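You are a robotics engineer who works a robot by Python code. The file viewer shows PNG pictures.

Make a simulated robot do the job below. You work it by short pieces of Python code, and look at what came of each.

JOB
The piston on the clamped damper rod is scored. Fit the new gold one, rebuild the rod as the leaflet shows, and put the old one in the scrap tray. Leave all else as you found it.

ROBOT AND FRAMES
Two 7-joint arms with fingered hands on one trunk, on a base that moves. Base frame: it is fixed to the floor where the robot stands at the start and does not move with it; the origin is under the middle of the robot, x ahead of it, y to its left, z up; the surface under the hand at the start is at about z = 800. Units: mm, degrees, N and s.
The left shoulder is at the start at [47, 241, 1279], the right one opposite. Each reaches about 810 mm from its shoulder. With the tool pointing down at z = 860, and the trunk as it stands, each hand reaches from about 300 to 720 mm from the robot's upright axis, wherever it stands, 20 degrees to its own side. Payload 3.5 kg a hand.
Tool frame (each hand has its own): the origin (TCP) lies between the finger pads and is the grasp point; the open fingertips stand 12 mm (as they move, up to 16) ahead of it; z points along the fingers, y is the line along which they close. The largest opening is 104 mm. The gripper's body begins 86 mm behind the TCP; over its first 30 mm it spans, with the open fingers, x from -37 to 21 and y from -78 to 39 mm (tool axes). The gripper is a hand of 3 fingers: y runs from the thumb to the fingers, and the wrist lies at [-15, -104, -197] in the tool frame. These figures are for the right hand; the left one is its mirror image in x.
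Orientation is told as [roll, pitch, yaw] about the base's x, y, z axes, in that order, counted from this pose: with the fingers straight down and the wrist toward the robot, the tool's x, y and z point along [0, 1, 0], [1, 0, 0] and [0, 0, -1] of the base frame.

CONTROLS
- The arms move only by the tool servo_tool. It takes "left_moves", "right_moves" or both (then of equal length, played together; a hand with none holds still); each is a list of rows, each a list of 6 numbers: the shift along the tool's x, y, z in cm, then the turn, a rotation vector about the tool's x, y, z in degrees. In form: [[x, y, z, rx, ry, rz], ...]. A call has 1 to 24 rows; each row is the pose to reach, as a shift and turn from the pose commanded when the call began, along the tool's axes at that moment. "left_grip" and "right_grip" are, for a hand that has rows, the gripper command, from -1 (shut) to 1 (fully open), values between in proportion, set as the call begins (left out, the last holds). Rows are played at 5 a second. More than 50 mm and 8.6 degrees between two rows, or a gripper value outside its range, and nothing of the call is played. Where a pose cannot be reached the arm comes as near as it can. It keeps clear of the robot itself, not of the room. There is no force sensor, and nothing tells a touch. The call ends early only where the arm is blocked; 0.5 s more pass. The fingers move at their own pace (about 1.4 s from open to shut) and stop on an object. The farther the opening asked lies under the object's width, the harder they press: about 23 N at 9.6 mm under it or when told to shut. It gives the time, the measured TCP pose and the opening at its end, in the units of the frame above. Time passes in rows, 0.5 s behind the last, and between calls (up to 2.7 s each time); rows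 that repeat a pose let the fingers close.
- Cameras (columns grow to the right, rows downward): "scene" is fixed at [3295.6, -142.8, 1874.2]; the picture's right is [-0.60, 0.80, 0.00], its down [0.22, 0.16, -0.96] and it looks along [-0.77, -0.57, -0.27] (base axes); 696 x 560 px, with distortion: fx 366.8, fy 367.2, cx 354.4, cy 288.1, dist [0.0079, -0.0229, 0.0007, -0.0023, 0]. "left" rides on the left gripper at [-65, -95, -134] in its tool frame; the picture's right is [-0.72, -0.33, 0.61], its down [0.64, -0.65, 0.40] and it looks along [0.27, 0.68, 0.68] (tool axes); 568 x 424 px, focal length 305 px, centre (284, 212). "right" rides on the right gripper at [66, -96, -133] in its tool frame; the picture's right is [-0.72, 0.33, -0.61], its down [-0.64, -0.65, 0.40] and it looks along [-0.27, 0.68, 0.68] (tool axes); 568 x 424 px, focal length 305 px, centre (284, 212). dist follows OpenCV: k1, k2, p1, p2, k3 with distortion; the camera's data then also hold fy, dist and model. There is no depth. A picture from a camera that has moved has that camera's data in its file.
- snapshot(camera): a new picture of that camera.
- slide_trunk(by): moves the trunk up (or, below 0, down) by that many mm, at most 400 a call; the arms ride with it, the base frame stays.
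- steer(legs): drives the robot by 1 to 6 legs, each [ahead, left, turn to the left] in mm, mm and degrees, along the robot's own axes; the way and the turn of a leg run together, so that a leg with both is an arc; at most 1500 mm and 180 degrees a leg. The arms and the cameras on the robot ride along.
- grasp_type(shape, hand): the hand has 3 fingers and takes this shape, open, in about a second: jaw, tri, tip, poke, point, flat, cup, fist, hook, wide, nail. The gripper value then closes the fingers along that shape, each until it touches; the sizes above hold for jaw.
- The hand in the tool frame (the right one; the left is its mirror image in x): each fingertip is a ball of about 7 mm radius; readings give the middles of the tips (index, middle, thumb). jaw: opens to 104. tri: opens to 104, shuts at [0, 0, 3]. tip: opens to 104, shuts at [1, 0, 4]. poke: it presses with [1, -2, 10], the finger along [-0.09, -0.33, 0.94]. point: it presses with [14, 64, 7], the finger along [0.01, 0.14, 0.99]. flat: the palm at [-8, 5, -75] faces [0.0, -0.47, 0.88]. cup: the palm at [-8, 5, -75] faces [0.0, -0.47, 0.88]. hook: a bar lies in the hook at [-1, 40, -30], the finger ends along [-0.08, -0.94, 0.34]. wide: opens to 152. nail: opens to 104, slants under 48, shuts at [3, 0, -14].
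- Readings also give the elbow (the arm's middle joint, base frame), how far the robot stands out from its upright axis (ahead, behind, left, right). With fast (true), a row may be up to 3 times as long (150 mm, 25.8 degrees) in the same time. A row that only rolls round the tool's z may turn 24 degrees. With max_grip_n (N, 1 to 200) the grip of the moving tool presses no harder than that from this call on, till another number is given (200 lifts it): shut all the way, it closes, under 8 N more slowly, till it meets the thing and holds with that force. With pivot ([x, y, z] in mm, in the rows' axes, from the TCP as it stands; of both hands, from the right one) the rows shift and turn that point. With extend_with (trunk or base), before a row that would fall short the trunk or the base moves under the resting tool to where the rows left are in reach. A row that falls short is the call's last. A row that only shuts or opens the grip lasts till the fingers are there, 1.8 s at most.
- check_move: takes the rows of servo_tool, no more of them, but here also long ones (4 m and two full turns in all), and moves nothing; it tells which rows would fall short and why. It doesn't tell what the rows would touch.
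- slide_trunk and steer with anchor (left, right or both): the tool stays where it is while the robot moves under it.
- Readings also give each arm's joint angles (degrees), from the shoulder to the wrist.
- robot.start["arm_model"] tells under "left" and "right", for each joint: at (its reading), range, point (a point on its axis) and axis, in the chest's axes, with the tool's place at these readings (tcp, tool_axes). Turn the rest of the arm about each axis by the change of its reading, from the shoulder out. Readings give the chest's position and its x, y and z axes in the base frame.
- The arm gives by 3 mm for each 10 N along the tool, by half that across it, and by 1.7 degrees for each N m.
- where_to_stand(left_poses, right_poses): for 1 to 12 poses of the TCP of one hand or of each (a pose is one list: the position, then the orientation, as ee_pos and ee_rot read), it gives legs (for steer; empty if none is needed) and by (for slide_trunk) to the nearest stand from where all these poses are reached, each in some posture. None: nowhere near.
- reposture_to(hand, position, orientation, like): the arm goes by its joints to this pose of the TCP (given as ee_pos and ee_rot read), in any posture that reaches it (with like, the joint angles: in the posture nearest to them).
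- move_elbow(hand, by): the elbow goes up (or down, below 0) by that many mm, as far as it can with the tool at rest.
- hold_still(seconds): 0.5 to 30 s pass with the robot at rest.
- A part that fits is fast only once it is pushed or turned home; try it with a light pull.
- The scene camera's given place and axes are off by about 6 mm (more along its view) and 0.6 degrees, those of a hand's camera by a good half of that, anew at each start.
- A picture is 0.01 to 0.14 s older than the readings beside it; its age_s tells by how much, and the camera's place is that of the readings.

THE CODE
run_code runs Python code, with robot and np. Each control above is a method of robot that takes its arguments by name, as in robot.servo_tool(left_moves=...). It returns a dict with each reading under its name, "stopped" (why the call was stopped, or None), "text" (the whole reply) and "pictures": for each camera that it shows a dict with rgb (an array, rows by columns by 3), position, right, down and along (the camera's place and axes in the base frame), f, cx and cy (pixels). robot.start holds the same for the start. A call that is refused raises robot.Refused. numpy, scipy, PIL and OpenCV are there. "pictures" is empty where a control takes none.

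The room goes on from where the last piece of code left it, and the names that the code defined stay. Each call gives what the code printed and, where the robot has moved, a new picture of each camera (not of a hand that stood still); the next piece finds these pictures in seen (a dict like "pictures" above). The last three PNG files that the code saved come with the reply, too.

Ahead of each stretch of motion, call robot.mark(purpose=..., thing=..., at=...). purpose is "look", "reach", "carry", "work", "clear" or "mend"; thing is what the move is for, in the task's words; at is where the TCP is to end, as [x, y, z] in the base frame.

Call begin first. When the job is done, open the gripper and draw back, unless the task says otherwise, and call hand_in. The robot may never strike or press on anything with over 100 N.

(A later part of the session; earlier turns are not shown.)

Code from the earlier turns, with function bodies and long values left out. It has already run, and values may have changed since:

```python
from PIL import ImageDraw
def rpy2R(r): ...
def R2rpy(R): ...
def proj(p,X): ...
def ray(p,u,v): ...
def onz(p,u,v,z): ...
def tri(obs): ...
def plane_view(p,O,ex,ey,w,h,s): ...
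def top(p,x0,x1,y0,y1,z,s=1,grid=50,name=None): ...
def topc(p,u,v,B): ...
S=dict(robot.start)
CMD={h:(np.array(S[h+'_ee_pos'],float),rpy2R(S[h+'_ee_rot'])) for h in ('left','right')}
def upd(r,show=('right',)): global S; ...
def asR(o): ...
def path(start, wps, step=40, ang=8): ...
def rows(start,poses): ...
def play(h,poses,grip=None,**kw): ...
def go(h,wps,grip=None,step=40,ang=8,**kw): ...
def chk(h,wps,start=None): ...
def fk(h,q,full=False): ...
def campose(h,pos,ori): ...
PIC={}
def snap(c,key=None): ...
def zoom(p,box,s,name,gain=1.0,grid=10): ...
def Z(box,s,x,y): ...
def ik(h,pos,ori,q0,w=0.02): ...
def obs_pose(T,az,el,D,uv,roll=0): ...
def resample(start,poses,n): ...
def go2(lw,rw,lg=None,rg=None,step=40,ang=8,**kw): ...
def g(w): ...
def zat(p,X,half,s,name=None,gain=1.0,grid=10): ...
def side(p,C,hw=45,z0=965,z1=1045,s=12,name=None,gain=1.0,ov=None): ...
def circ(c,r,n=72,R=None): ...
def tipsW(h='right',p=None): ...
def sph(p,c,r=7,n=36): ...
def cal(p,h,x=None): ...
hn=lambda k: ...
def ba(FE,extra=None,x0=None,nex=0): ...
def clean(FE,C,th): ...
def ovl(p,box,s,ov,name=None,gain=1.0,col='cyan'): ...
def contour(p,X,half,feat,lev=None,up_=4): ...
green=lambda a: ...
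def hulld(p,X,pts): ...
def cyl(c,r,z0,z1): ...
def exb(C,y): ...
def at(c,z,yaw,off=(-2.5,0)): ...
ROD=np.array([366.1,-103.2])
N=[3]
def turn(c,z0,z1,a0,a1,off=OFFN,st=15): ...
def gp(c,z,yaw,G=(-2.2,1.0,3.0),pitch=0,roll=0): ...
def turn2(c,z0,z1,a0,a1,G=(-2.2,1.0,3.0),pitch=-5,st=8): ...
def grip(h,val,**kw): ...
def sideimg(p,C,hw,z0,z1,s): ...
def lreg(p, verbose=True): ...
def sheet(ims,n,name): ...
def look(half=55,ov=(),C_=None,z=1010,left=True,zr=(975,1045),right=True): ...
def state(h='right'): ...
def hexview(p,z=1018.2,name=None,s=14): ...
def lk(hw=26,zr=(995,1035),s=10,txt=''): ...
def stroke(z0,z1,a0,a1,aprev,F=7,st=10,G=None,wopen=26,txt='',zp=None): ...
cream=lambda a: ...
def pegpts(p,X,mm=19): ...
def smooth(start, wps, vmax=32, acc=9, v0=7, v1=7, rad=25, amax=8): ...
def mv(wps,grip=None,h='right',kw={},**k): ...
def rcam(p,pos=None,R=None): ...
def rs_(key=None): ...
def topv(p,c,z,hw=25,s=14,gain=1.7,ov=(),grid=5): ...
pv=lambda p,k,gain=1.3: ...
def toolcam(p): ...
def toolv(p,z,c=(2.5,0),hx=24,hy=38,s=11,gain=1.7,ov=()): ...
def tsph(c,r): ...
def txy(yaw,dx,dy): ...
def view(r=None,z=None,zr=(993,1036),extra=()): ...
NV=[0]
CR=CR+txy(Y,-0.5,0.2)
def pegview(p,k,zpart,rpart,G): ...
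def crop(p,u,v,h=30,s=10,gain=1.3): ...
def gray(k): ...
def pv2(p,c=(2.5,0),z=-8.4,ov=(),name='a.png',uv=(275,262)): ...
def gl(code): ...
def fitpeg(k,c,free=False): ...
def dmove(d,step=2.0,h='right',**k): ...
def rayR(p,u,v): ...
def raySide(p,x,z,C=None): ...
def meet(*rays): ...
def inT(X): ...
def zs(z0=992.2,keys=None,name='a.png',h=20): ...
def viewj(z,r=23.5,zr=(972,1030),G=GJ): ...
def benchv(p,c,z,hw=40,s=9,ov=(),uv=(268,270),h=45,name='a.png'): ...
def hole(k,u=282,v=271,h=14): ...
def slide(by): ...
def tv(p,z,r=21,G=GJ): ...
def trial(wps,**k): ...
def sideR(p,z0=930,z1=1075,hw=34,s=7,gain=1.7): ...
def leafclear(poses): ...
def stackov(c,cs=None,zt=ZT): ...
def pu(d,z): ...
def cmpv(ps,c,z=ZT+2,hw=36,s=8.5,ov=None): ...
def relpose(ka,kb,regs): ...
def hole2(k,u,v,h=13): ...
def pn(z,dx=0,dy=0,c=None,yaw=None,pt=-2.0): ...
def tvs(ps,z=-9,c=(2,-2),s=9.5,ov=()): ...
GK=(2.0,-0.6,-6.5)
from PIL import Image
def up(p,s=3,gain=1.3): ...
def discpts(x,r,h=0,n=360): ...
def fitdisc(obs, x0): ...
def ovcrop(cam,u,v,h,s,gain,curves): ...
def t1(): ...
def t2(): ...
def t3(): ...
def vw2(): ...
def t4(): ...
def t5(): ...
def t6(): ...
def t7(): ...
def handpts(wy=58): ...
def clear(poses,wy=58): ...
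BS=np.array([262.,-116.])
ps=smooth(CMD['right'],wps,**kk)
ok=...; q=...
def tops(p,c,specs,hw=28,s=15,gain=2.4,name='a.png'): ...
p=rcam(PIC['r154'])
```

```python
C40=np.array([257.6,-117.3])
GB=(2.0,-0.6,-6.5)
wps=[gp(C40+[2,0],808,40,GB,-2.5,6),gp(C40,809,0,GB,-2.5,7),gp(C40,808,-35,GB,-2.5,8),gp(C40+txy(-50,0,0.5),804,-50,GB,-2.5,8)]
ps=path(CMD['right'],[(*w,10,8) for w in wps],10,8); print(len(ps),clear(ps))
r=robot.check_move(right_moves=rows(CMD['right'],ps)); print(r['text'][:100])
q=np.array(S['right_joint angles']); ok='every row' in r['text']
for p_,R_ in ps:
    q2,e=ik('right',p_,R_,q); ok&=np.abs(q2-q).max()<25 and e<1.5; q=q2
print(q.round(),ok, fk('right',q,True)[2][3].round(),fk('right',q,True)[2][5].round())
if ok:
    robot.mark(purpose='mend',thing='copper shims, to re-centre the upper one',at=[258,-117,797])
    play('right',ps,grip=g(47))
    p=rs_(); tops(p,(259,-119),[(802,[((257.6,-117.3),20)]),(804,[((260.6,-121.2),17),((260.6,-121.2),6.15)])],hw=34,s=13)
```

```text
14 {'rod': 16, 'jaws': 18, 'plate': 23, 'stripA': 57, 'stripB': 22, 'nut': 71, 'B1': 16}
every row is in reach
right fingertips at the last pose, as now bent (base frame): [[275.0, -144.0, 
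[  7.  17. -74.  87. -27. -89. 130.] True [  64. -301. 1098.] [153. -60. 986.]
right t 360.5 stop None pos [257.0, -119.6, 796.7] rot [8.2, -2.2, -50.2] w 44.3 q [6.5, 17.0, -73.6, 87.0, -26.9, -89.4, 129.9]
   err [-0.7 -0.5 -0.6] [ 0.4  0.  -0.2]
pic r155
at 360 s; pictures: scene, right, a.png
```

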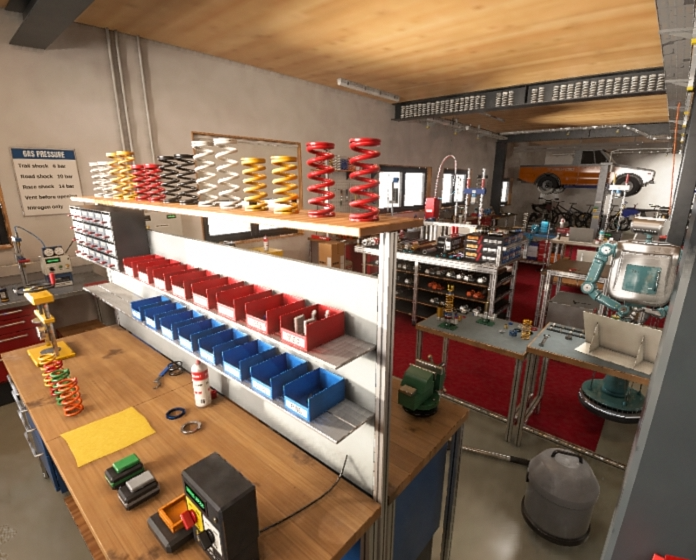

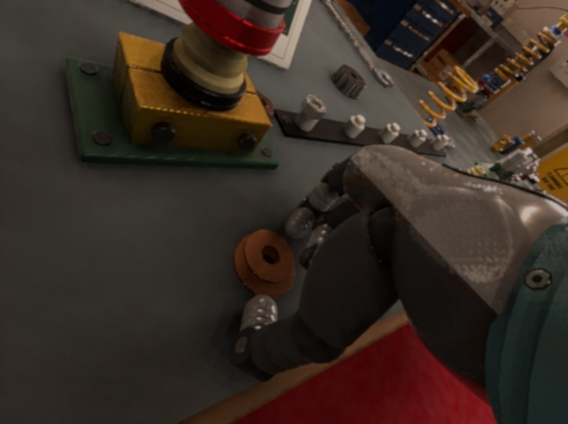

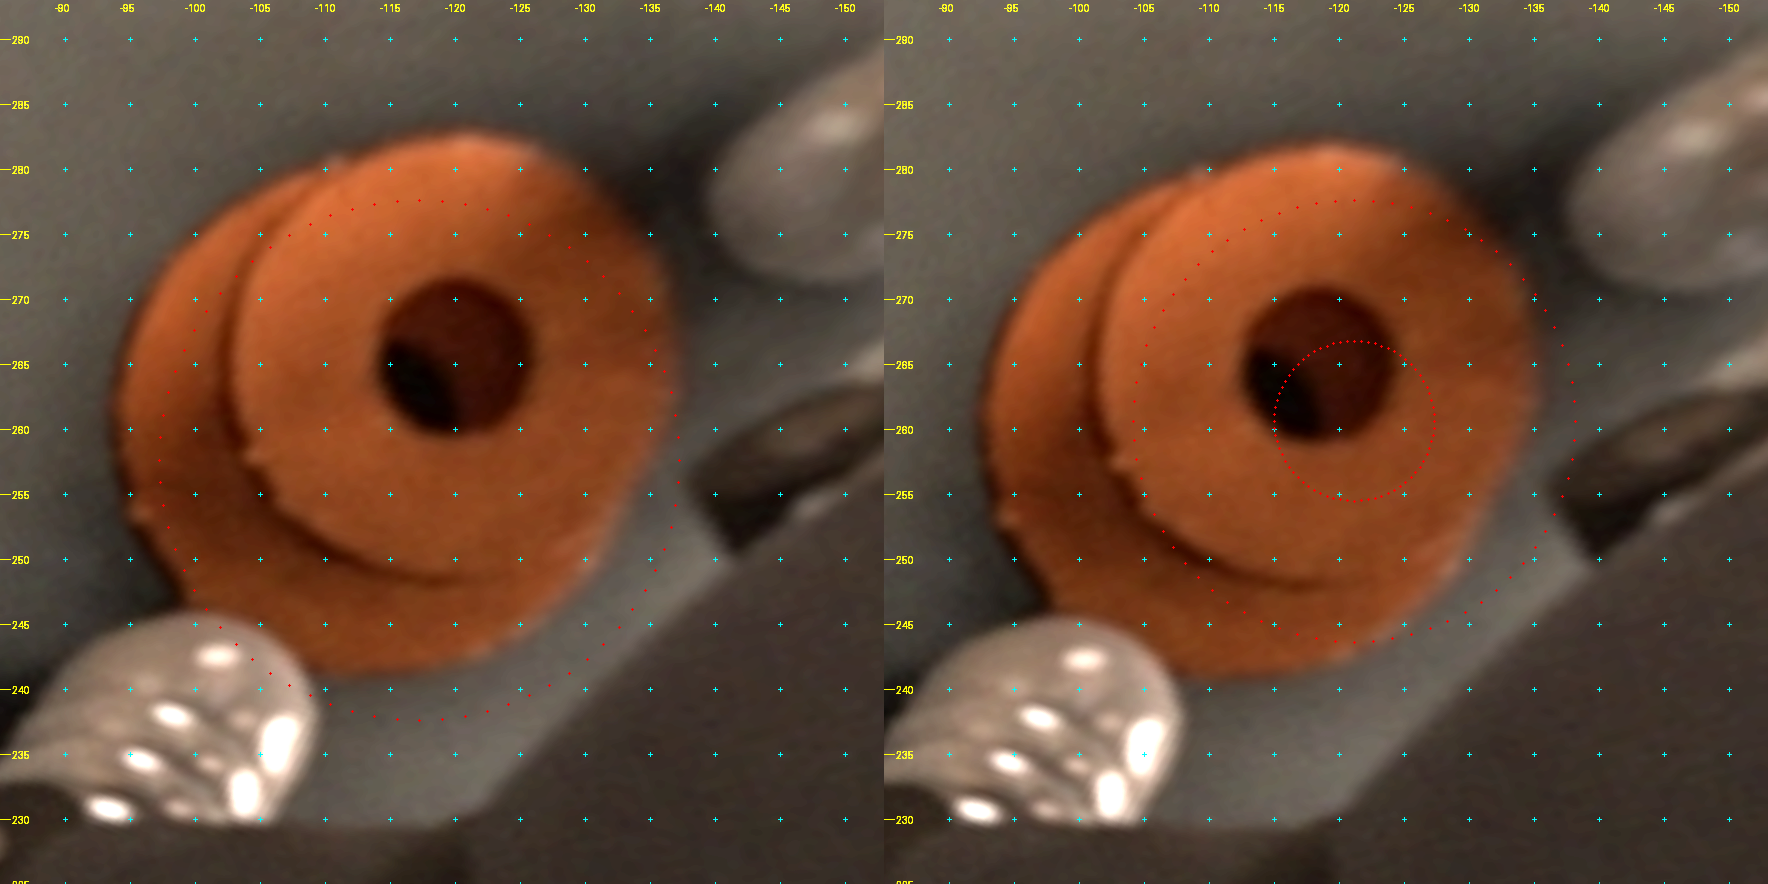

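```python
C40=np.array([261.2,-114.6])
go('right',[(*gp(C40,803.0,-50,GB,-2.5,8),4,8),(*gp(C40,800.2,-50,GB,-2.5,8),2,8)])
def toolw(p,z,ov=(),hx=28,hy=34,s=13,gain=2.4,roll=8,pitch=-2.5,G=(2.0,-0.6,-6.5)):
    # view of a level plane z above the nail point, axes = levelled tool axes, origin = nail point
    q=rcam(p,np.zeros(3)-rpy2R([roll,pitch,0])@np.array(G),rpy2R([roll,pitch,0]))
    a=plane_view(q,[hy,hx,z],[0,-1,0],[-1,0,0],2*hx,2*hy,s)
    im=Image.fromarray(np.clip(a*gain,0,255).astype('u1')); d=ImageDraw.Draw(im)
    f=lambda x,y:((hx-x)*s,(hy-y)*s)
    for x in range(-30,35,5):
        d.text((f(x,0)[0]-6,2),str(x),fill='yellow')
        for y in range(-40,45,5):
            a_,b_=f(x,y); d.line([(a_-2,b_),(a_+2,b_)],fill='cyan'); d.line([(a_,b_-2),(a_,b_+2)],fill='cyan')
    for y in range(-40,45,5): d.text((2,f(0,y)[1]-5),str(y),fill='yellow')
    for (cx,cy),r in ov:
        for t in np.linspace(0,2*np.pi,72,endpoint=False):
            a_,b_=f(cx+r*np.cos(t),cy+r*np.sin(t)); d.ellipse([a_-1,b_-1,a_+1,b_+1],fill='red')
    d.text((30,20),'h=%.1f'%z,fill='white'); return im
p=rs_(); sheet([toolw(p,1.3,[((0,0),20)]),toolw(p,3.3,[((0,5),17),((0,5),6.15)])],2,'a.png')
```

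```text
right t 361.4 stop None pos [260.7, -117.0, 793.8] rot [8.2, -2.3, -49.9] w 44.9 q [6.9, 16.2, -73.4, 85.8, -26.7, -88.7, 129.6]
   err [-0.2 -1.   0.3] [ 0.3 -0.   0.1]
pic r156
at 361 s; pictures: scene, right, a.png
```

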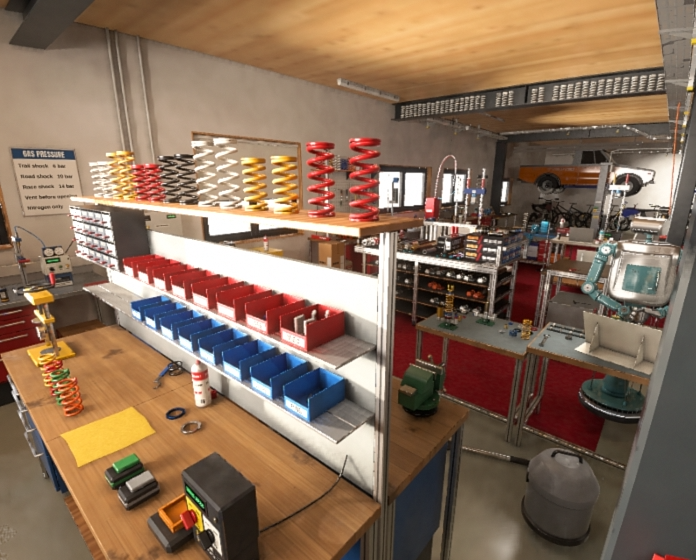

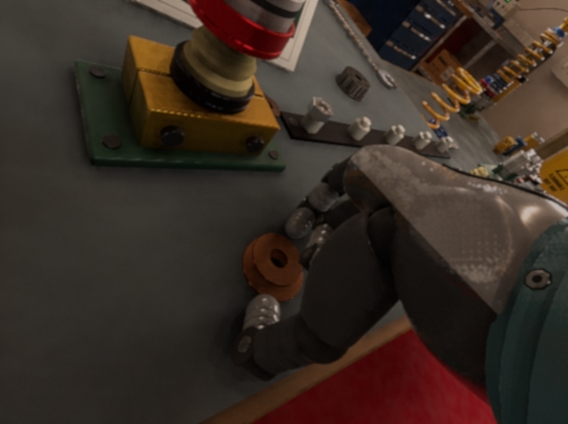

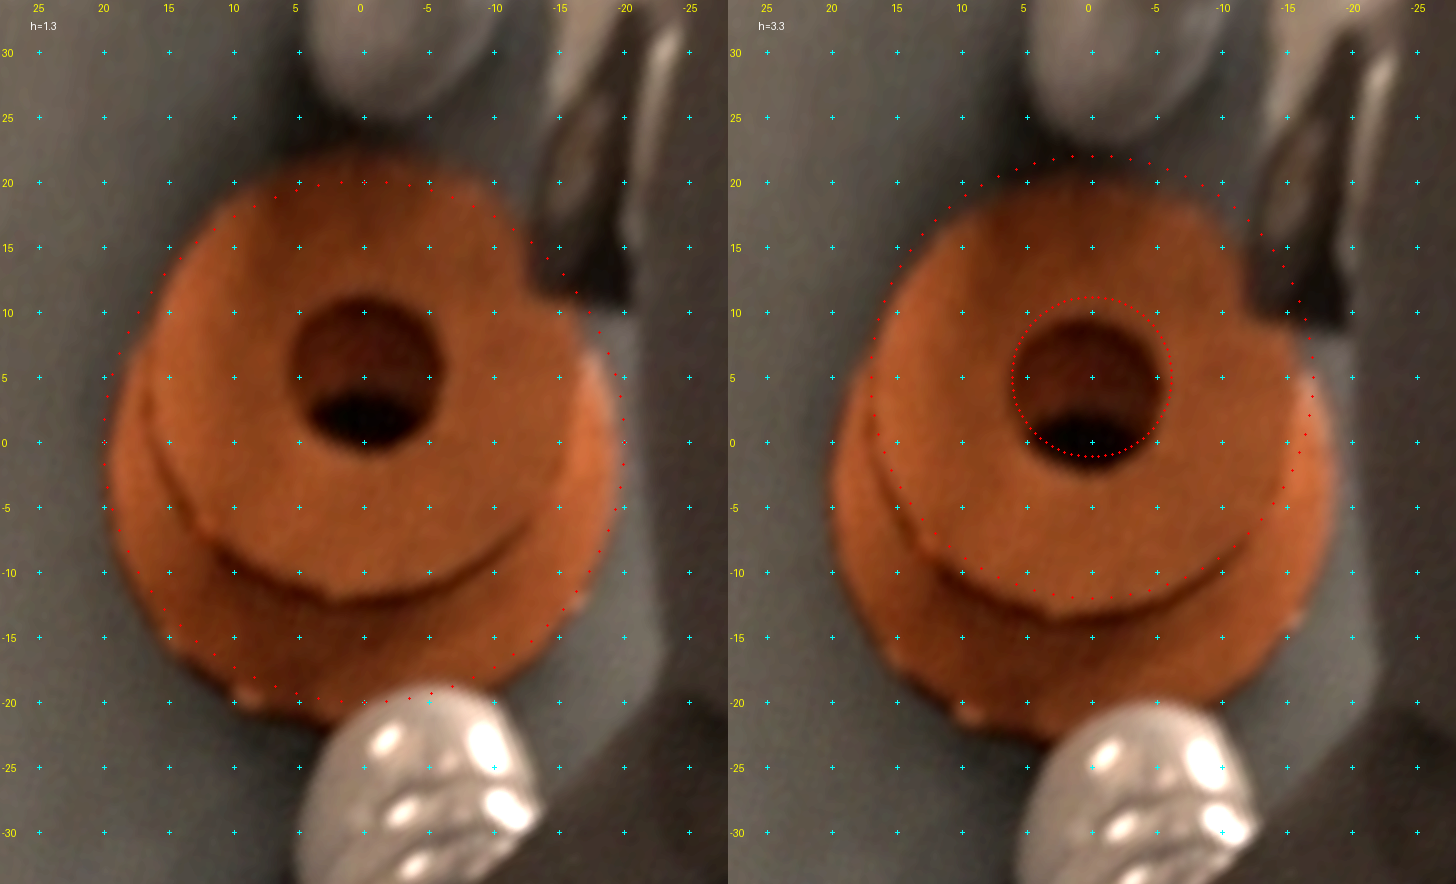

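```python
print(relpose('r155','r156',[((70,285,125,170),806),((280,450,100,160),810),((255,320,5,75),'leaf')]))
go('right',[(*gp(C40+txy(-50,0.2,0),799.7,-50,GB,-2.5,8),2,8)])
grip('right',g(28),max_grip_n=5)
p=rs_(); sheet([toolw(p,1.3,[((0,0),20)]),toolw(p,3.3,[((0,0),17),((0,0),6.15)])],2,'a.png')
```

```text
r155 r156 46 true-cmd [ 0.26  0.94  2.12  0.1  -0.2   0.31] 0.22
[ 0.25624978  0.93894672  2.11587914  0.10310564 -0.19676281  0.30595714]
right t 361.8 stop None pos [260.7, -117.2, 793.9] rot [8.1, -2.1, -49.8] w 45.2 q [6.9, 16.3, -73.3, 85.9, -26.6, -88.7, 129.5]
   err [-0.4 -1.4  0.9] [0.4 0.2 0.2]
right t 363.1 stop None pos [259.9, -115.0, 793.0] rot [8.1, -2.1, -49.9] w 32.8 q [6.9, 16.1, -73.3, 85.7, -26.6, -88.5, 129.6]
   tips [[2.0, 22.8, -13.1], [-8.8, -4.2, -50.4], [1.7, -25.7, -15.1]] [[274.4, -132.0, 807.1], [244.0, -120.6, 841.5], [242.7, -95.2, 807.2]]
pic r157
at 363 s; pictures: scene, right, a.png
```

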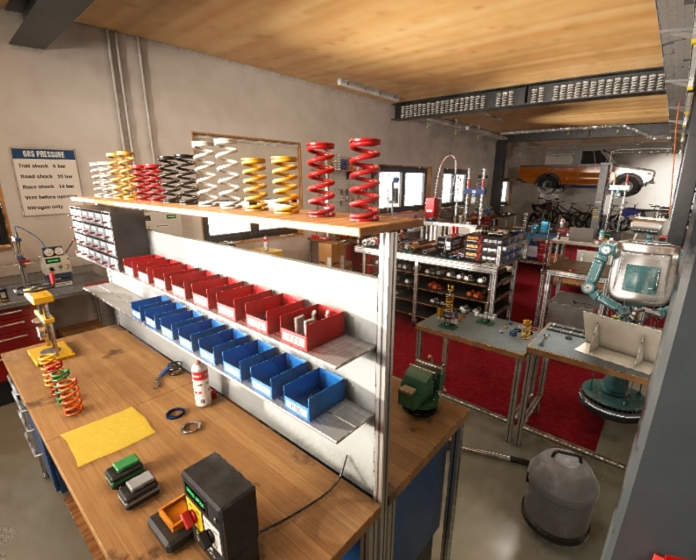

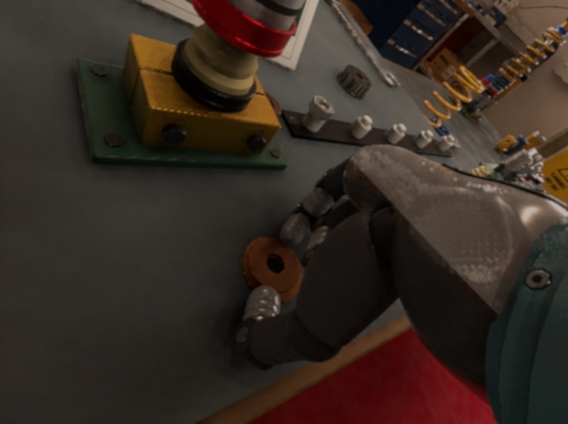

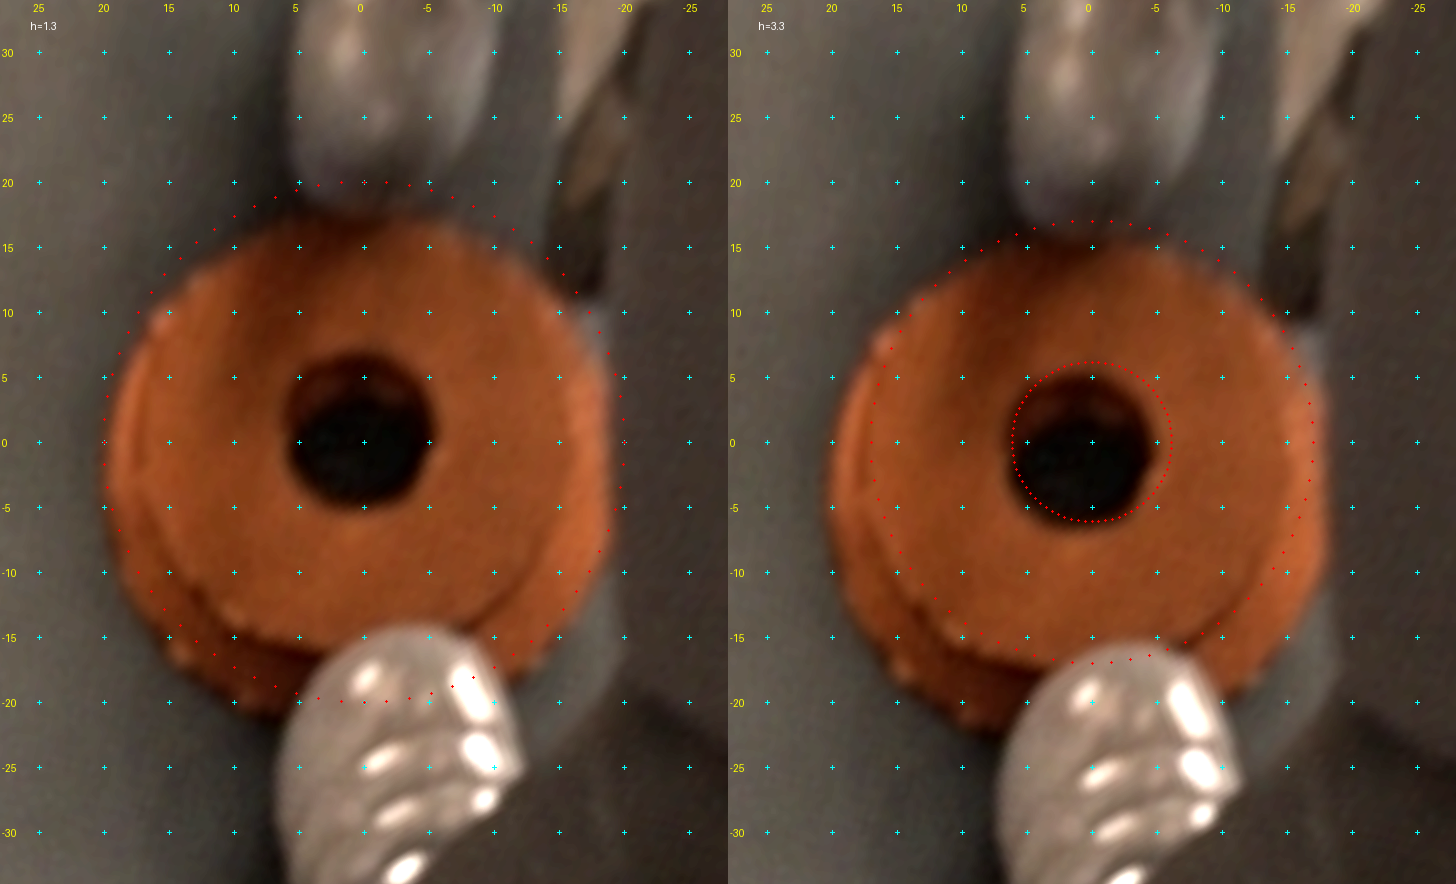

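```python
robot.mark(purpose='carry',thing='copper shims 40 and 34',at=[368,-101,1024])
go('right',[(*gp(C40,806,-50,GB,-2.5,8),6,8),(*gp(C40,826,-48,GB,-2.5,8),8,8)])
p=rs_(); sheet([toolw(p,1.0,[((0,0),20)]),toolw(p,3.0,[((0,0),17),((0,0),6.15)])],2,'a.png')
```

```text
right t 364.5 stop None pos [260.2, -116.4, 819.1] rot [8.1, -2.7, -48.0] w 31.7 q [7.5, 18.7, -74.5, 92.9, -26.5, -92.6, 126.7]
   err [-0.8 -0.4 -0.2] [-0.1 -0.2  0. ]
pic r158
at 365 s; pictures: scene, right, a.png
```

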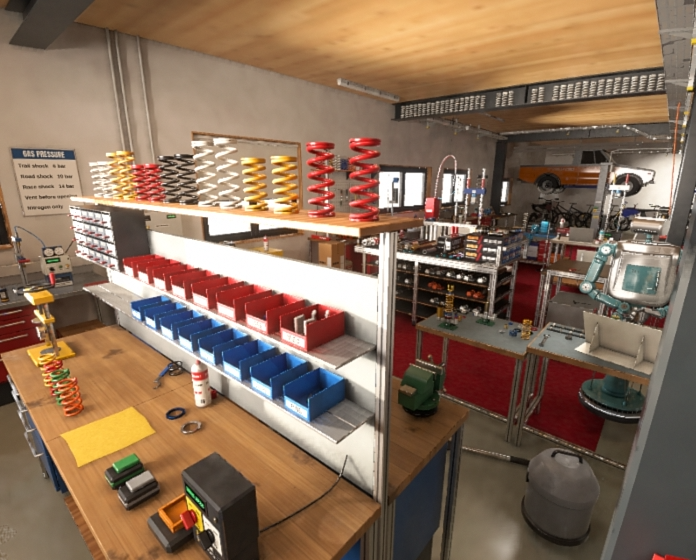

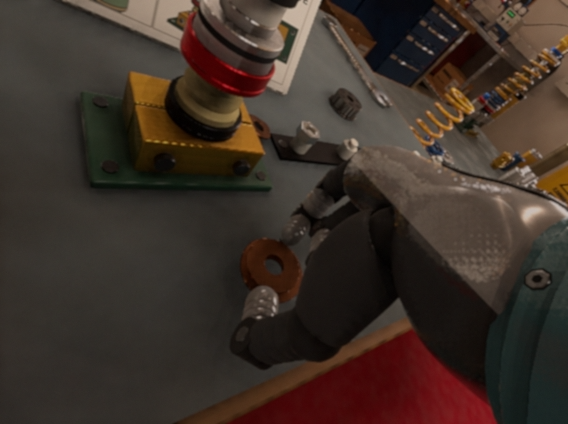

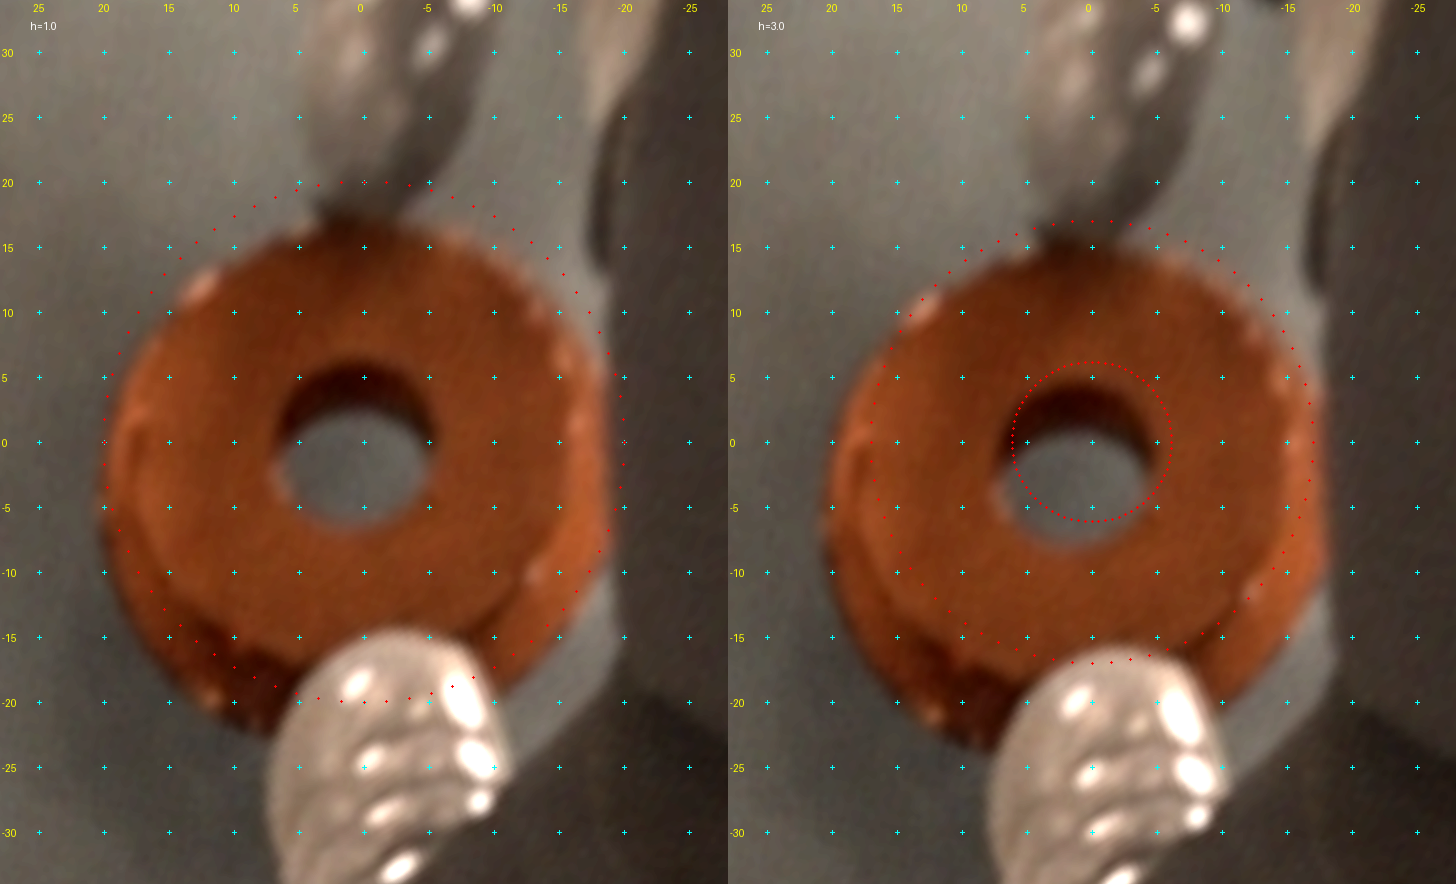

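```python
GP=(2.5,-2.0,-6.5)
def okpath(ps,h='right'):
    q=np.array(S[h+'_joint angles']); mx=0; me=0
    for p_,R_ in ps:
        q2,e=ik(h,p_,R_,q); mx=max(mx,np.abs(q2-q).max()); me=max(me,e); q=q2
    r=robot.check_move(**{h+'_moves':rows(CMD[h],ps)}) if len(ps)<=24 else {'text':'too long'}
    print('rows',len(ps),'max dq',round(mx),'ik err',round(me,1),q.round(),r['text'][:60].replace('\n',' | '),clear(ps) if h=='right' else '')
    return mx<25 and me<1.5 and 'every row' in r['text']
wps=[gp((262,-125),900,-15,GP,-2.5,8),gp((270,-135),985,12,GP,-2.5,8),gp((305,-125),1046,22,GP,-2.5,8),gp(CR+[-3,-1],1044,24,GP,-2.5,8),gp(CR,1033,24,GP,-2.5,8)]
ps=smooth(CMD['right'],wps,vmax=32,acc=8,v0=6,v1=4,rad=25); print(np.round([p[0] for p in ps]))
if okpath(ps) and clear(ps)['rod']>5:
    play('right',ps)
    def vw3(ov=(),h=1.0,zr=(1012,1046),roll=None):
        pr=rs_(); pl=lreg(snap('left','l%d'%N[0]),False); NV[0]+=1
        a=side(pl,ROD,30,zr[0],zr[1],17,None,gain=1.7); b=sideR(pr,zr[0]-8,zr[1]+8,30,13,2.0)
        im=Image.new('RGB',(a.width+b.width,max(a.height,b.height))); im.paste(a,(0,0)); im.paste(b,(a.width,0)); im.save('w%d.png'%(NV[0]%3)); print('   w',S['right_gripper_width']); return pr,pl
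    pr,pl=vw3()
```

```text
[[ 261. -117.  825.]
 [ 262. -118.  835.]
 [ 262. -120.  849.]
 [ 263. -123.  866.]
 [ 264. -126.  885.]
 [ 265. -128.  906.]
 [ 268. -131.  930.]
 [ 270. -134.  954.]
 [ 275. -134.  977.]
 [ 288. -131. 1006.]
 [ 306. -126. 1031.]
 [ 333. -116. 1038.]
 [ 354. -107. 1038.]
 [ 367. -102. 1034.]
 [ 370. -101. 1026.]]
rows 15 max dq 10 ik err 0.0 [ 48.  49. -81. 126.  23. -59.  64.] every row is in reach | right fingertips at the last pose, as  {'rod': 16, 'jaws': 37, 'plate': 45, 'stripA': 72, 'stripB': 42, 'nut': 84, 'B1': 38}
right t 368.0 stop None pos [368.4, -100.6, 1025.7] rot [8.0, -2.6, 24.0] w 31.9 q [48.6, 48.8, -80.7, 126.4, 23.4, -59.3, 63.8]
   err [-1.2  0.7 -0.6] [ 0.  -0.1  0. ]
pic r159
   w 31.9
at 368 s; pictures: scene, right, w2.png
```

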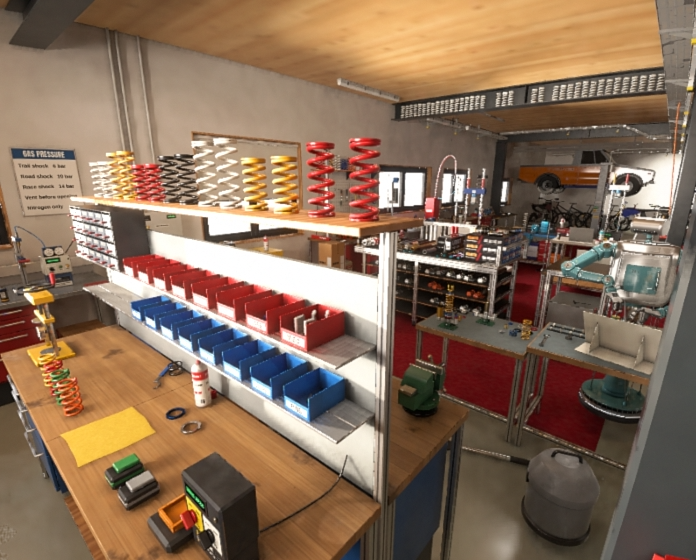

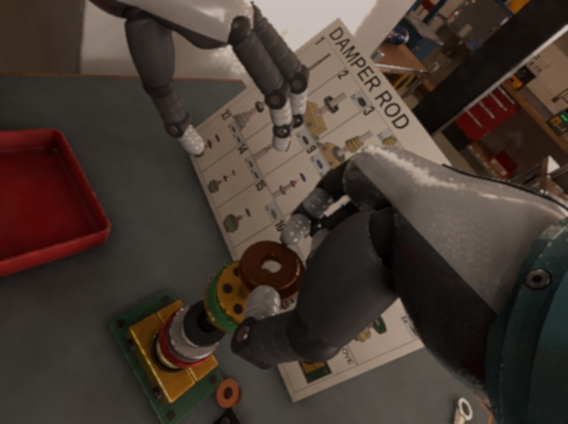

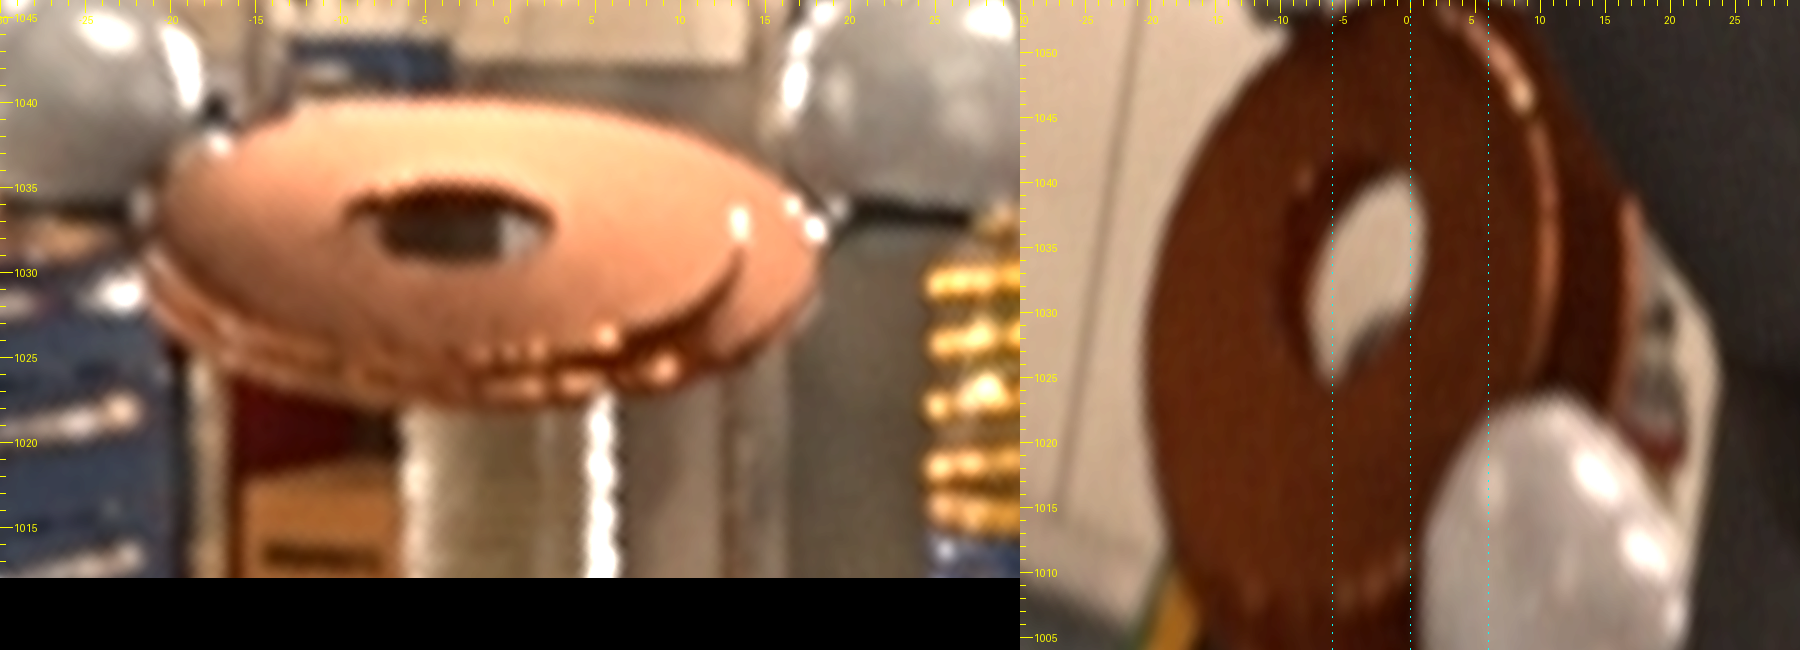

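```python
go('right',[(*gp(CR,1033,24,GP,-2.5,28),5,7)])
pr,pl=vw3()
def t8():
    p=PIC['r%d'%N[0]]
    sheet([toolw(p,0.0,[((0,0),20)],roll=28,G=GP),toolw(p,2.0,[((0,0),17),((0,0),6.15)],roll=28,G=GP)],2,'a.png')
t8()
```

```text
right t 369.0 stop None pos [367.0, -99.1, 1025.0] rot [28.2, -2.4, 24.1] w 32.3 q [47.3, 55.7, -80.1, 118.7, 42.2, -32.2, 57.5]
   err [-1.6 -0.  -1.2] [0.1 0.2 0.1]
pic r160
   w 32.3
at 369 s; pictures: scene, right, w0.png, a.png
```

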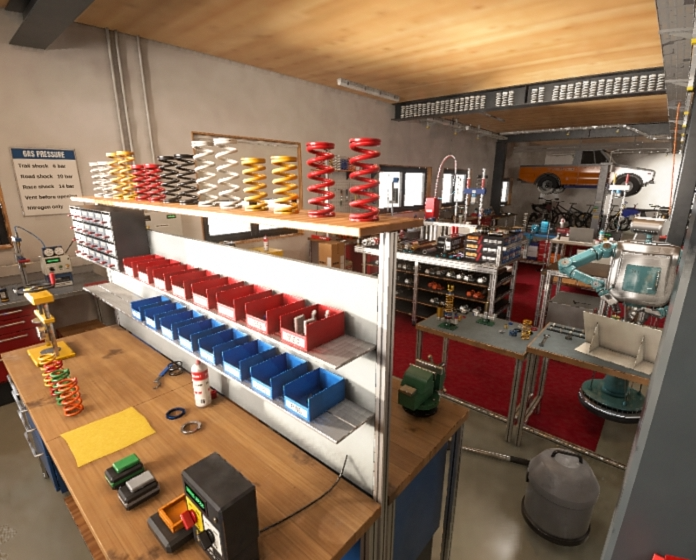

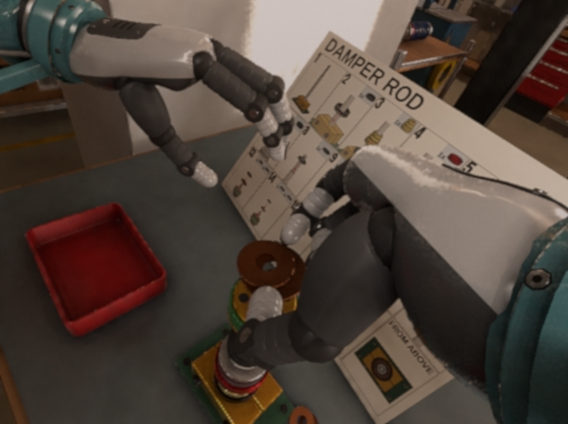

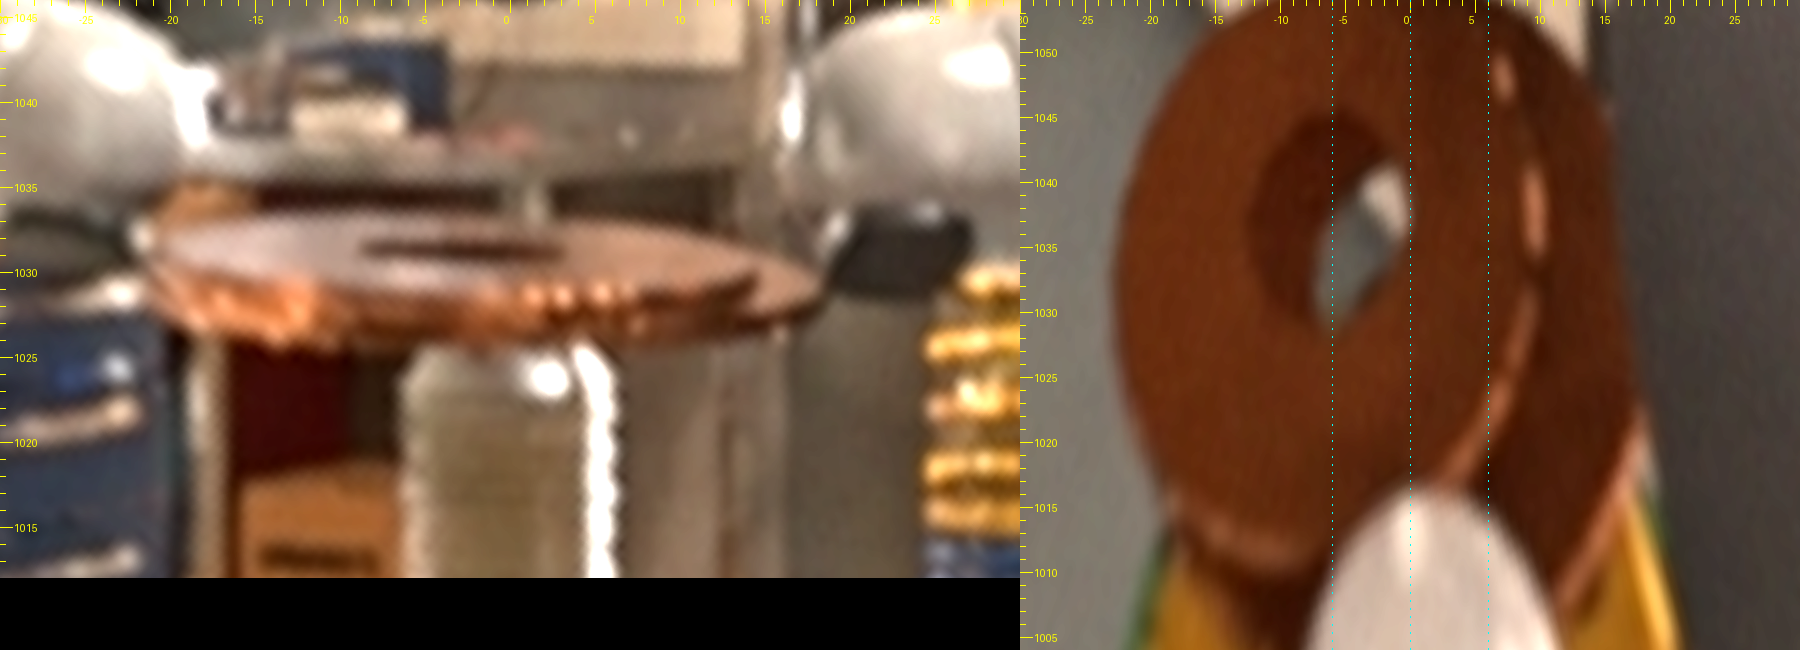

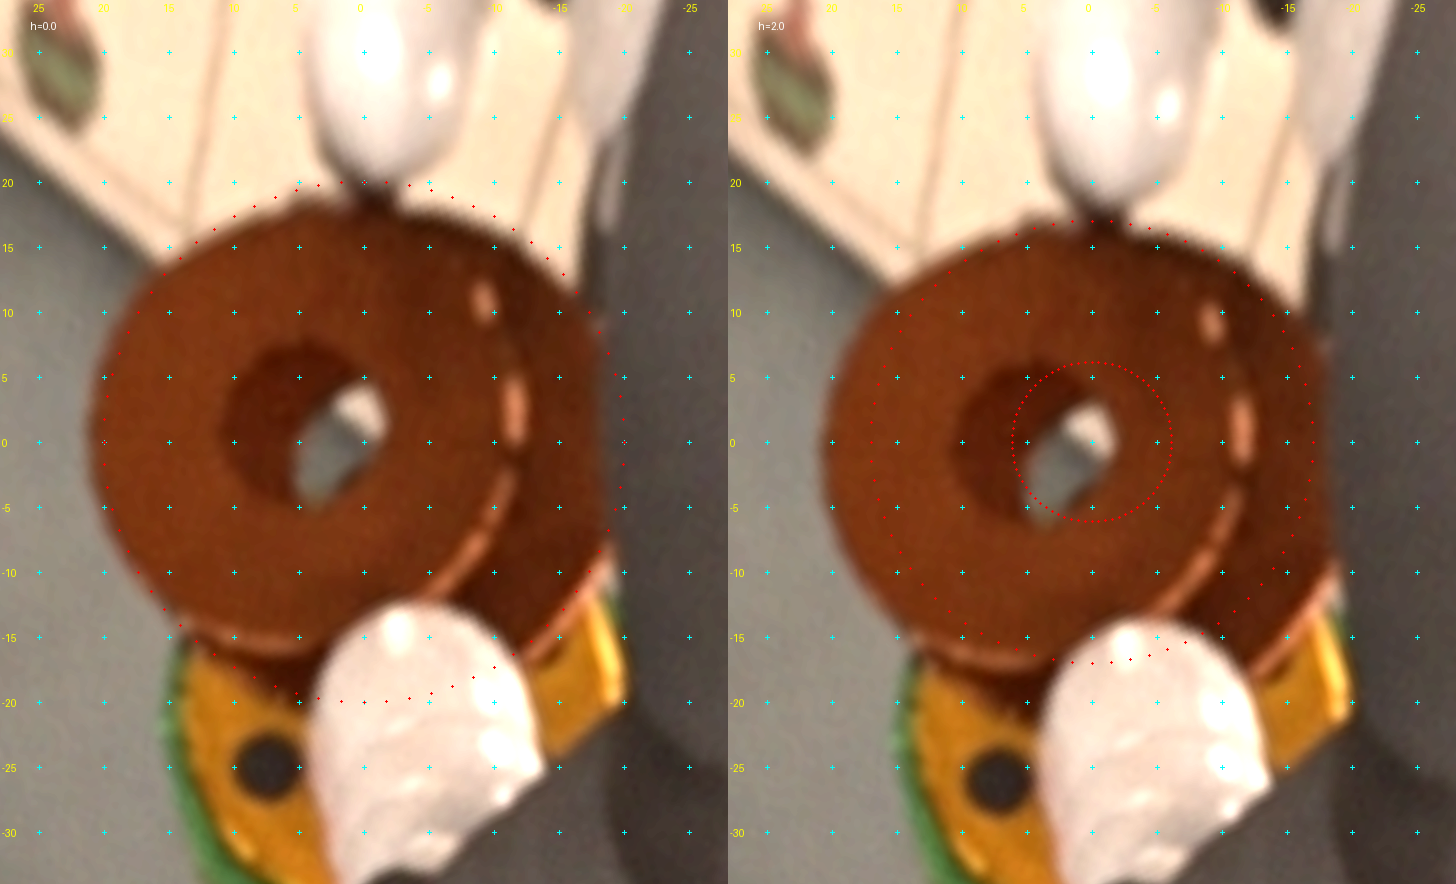

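```python
GQ=(0.5,-2.0,-5.0)
c0=CMD['right'][0]+CMD['right'][1]@np.array(GQ); print(c0)
wps=[gp(c0[:2],1047,24,GQ,-2.5,35),gp((305,-122),1042,20,GQ,-2.5,36),gp((262,-118),965,10,GQ,-2.5,37),gp((258,-105),870,0,GQ,-2.5,38),gp((258,-105),822,0,GQ,-2.5,38)]
ps=smooth(CMD['right'],wps,vmax=34,acc=9,v0=6,v1=6,rad=25); print(np.round([p[0] for p in ps]))
ok=okpath(ps)
ps2=ps+[(gp((258,-105),815,0,GQ,-2.5,r_)[0],rpy2R([r_,-2.5,0])) for r_ in (30,22,14,6)]+[(gp((258,-135),801,0,GQ,-2.5,8)[0],rpy2R([8,-2.5,0]))]
okpath(ps2)
```

```text
[ 367.40224622 -101.70255573 1030.73878971]
[[ 369.  -99. 1032.]
 [ 364. -100. 1042.]
 [ 337. -109. 1040.]
 [ 307. -117. 1031.]
 [ 287. -117. 1004.]
 [ 272. -116.  974.]
 [ 263. -112.  942.]
 [ 262. -108.  909.]
 [ 261. -104.  875.]
 [ 260. -102.  847.]
 [ 260. -102.  828.]
 [ 260. -102.  818.]]
rows 12 max dq 16 ik err 0.0 [-13.  32. -42.  91. -19.  -7.  86.] every row is in reach | right fingertips at the last pose, as  {'rod': 14, 'jaws': 24, 'plate': 28, 'stripA': 58, 'stripB': 49, 'nut': 67, 'B1': 42}
rows 17 max dq 16 ik err 0.0 [-13.  27. -46.  97. -30. -41.  74.] every row is in reach | right fingertips at the last pose, as  {'rod': 14, 'jaws': 24, 'plate': 18, 'stripA': 45, 'stripB': 29, 'nut': 59, 'B1': 40}
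at 369 s; pictures: scene
```

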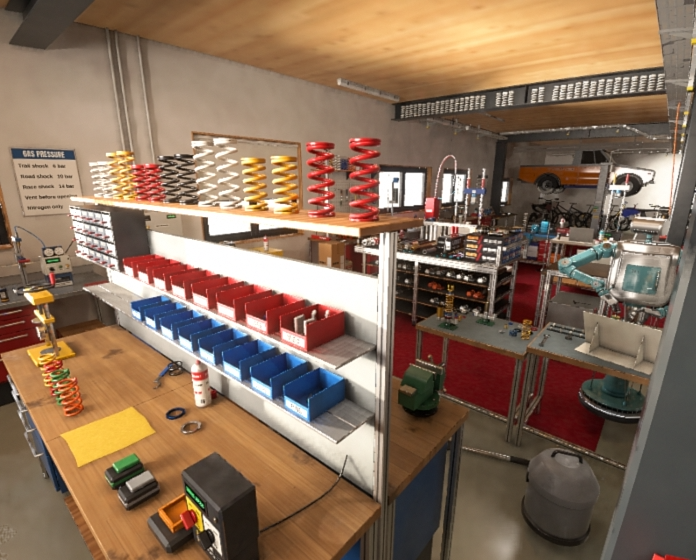

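```python
robot.mark(purpose='mend',thing='copper shims, to part them on the bench',at=[260,-102,818])
play('right',ps)
p=rs_(); sheet([crop(p,272,265,h=45,s=9,gain=1.8),toolw(p,0.0,[((0,0),20)],roll=38,G=GQ,hx=34,hy=30)],2,'a.png')
```

```text
right t 372.0 stop None pos [256.9, -102.1, 816.1] rot [38.0, -2.4, 0.2] w 28.5 q [-13.3, 31.9, -42.7, 90.3, -22.7, -6.4, 89.7]
   err [-3.3  0.2 -1.7] [-0.   0.1  0.2]
pic r161
at 372 s; pictures: scene, right, a.png
```

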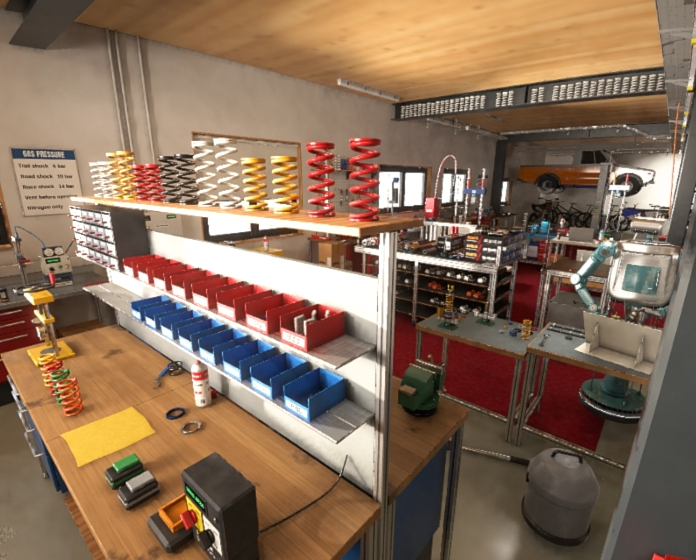

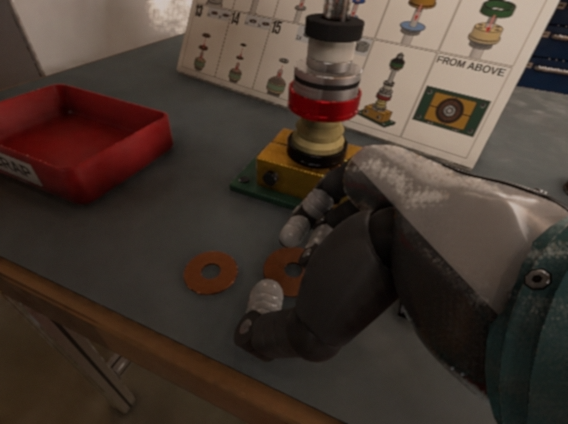

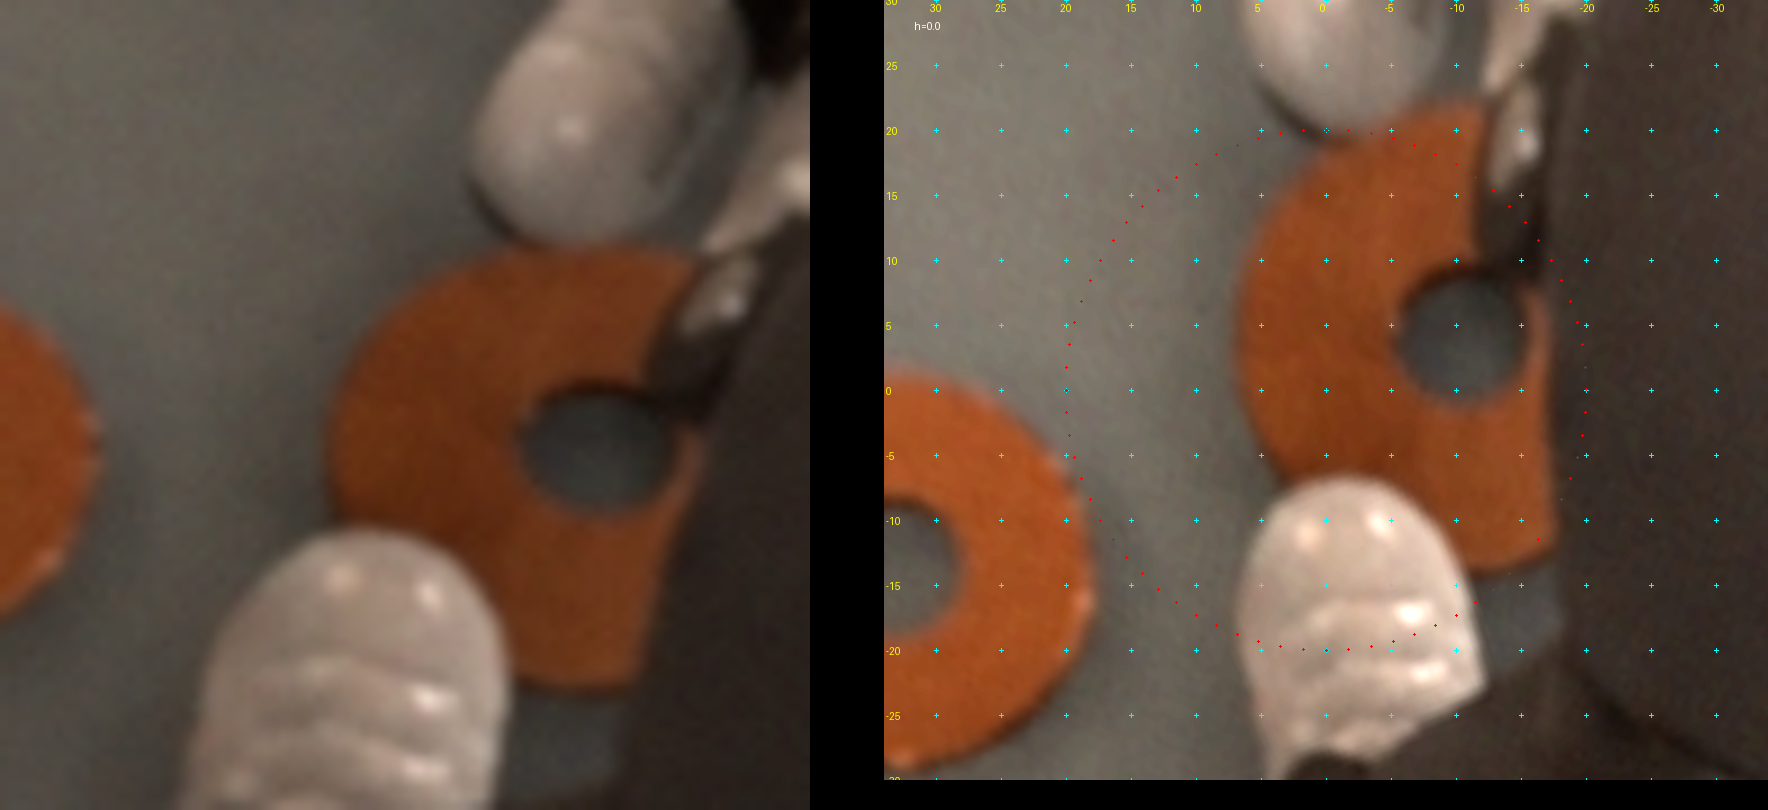

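```python
p=rcam(PIC['r161'],np.array(S['right_ee_pos']),rpy2R(S['right_ee_rot']))
im=topv(p,(255,-92),802,55,14,2.2); im.save('a.png')
print(clear([(gp((262,-118),801,0,GB,-2.5,8)[0],rpy2R([8,-2.5,0])),(gp((243,-68),801,0,GB,-2.5,8)[0],rpy2R([8,-2.5,0]))]))
```

```text
{'rod': 21, 'jaws': 23, 'plate': 15, 'stripA': 52, 'stripB': 42, 'nut': 69, 'B1': 55}
at 372 s; pictures: a.png
```

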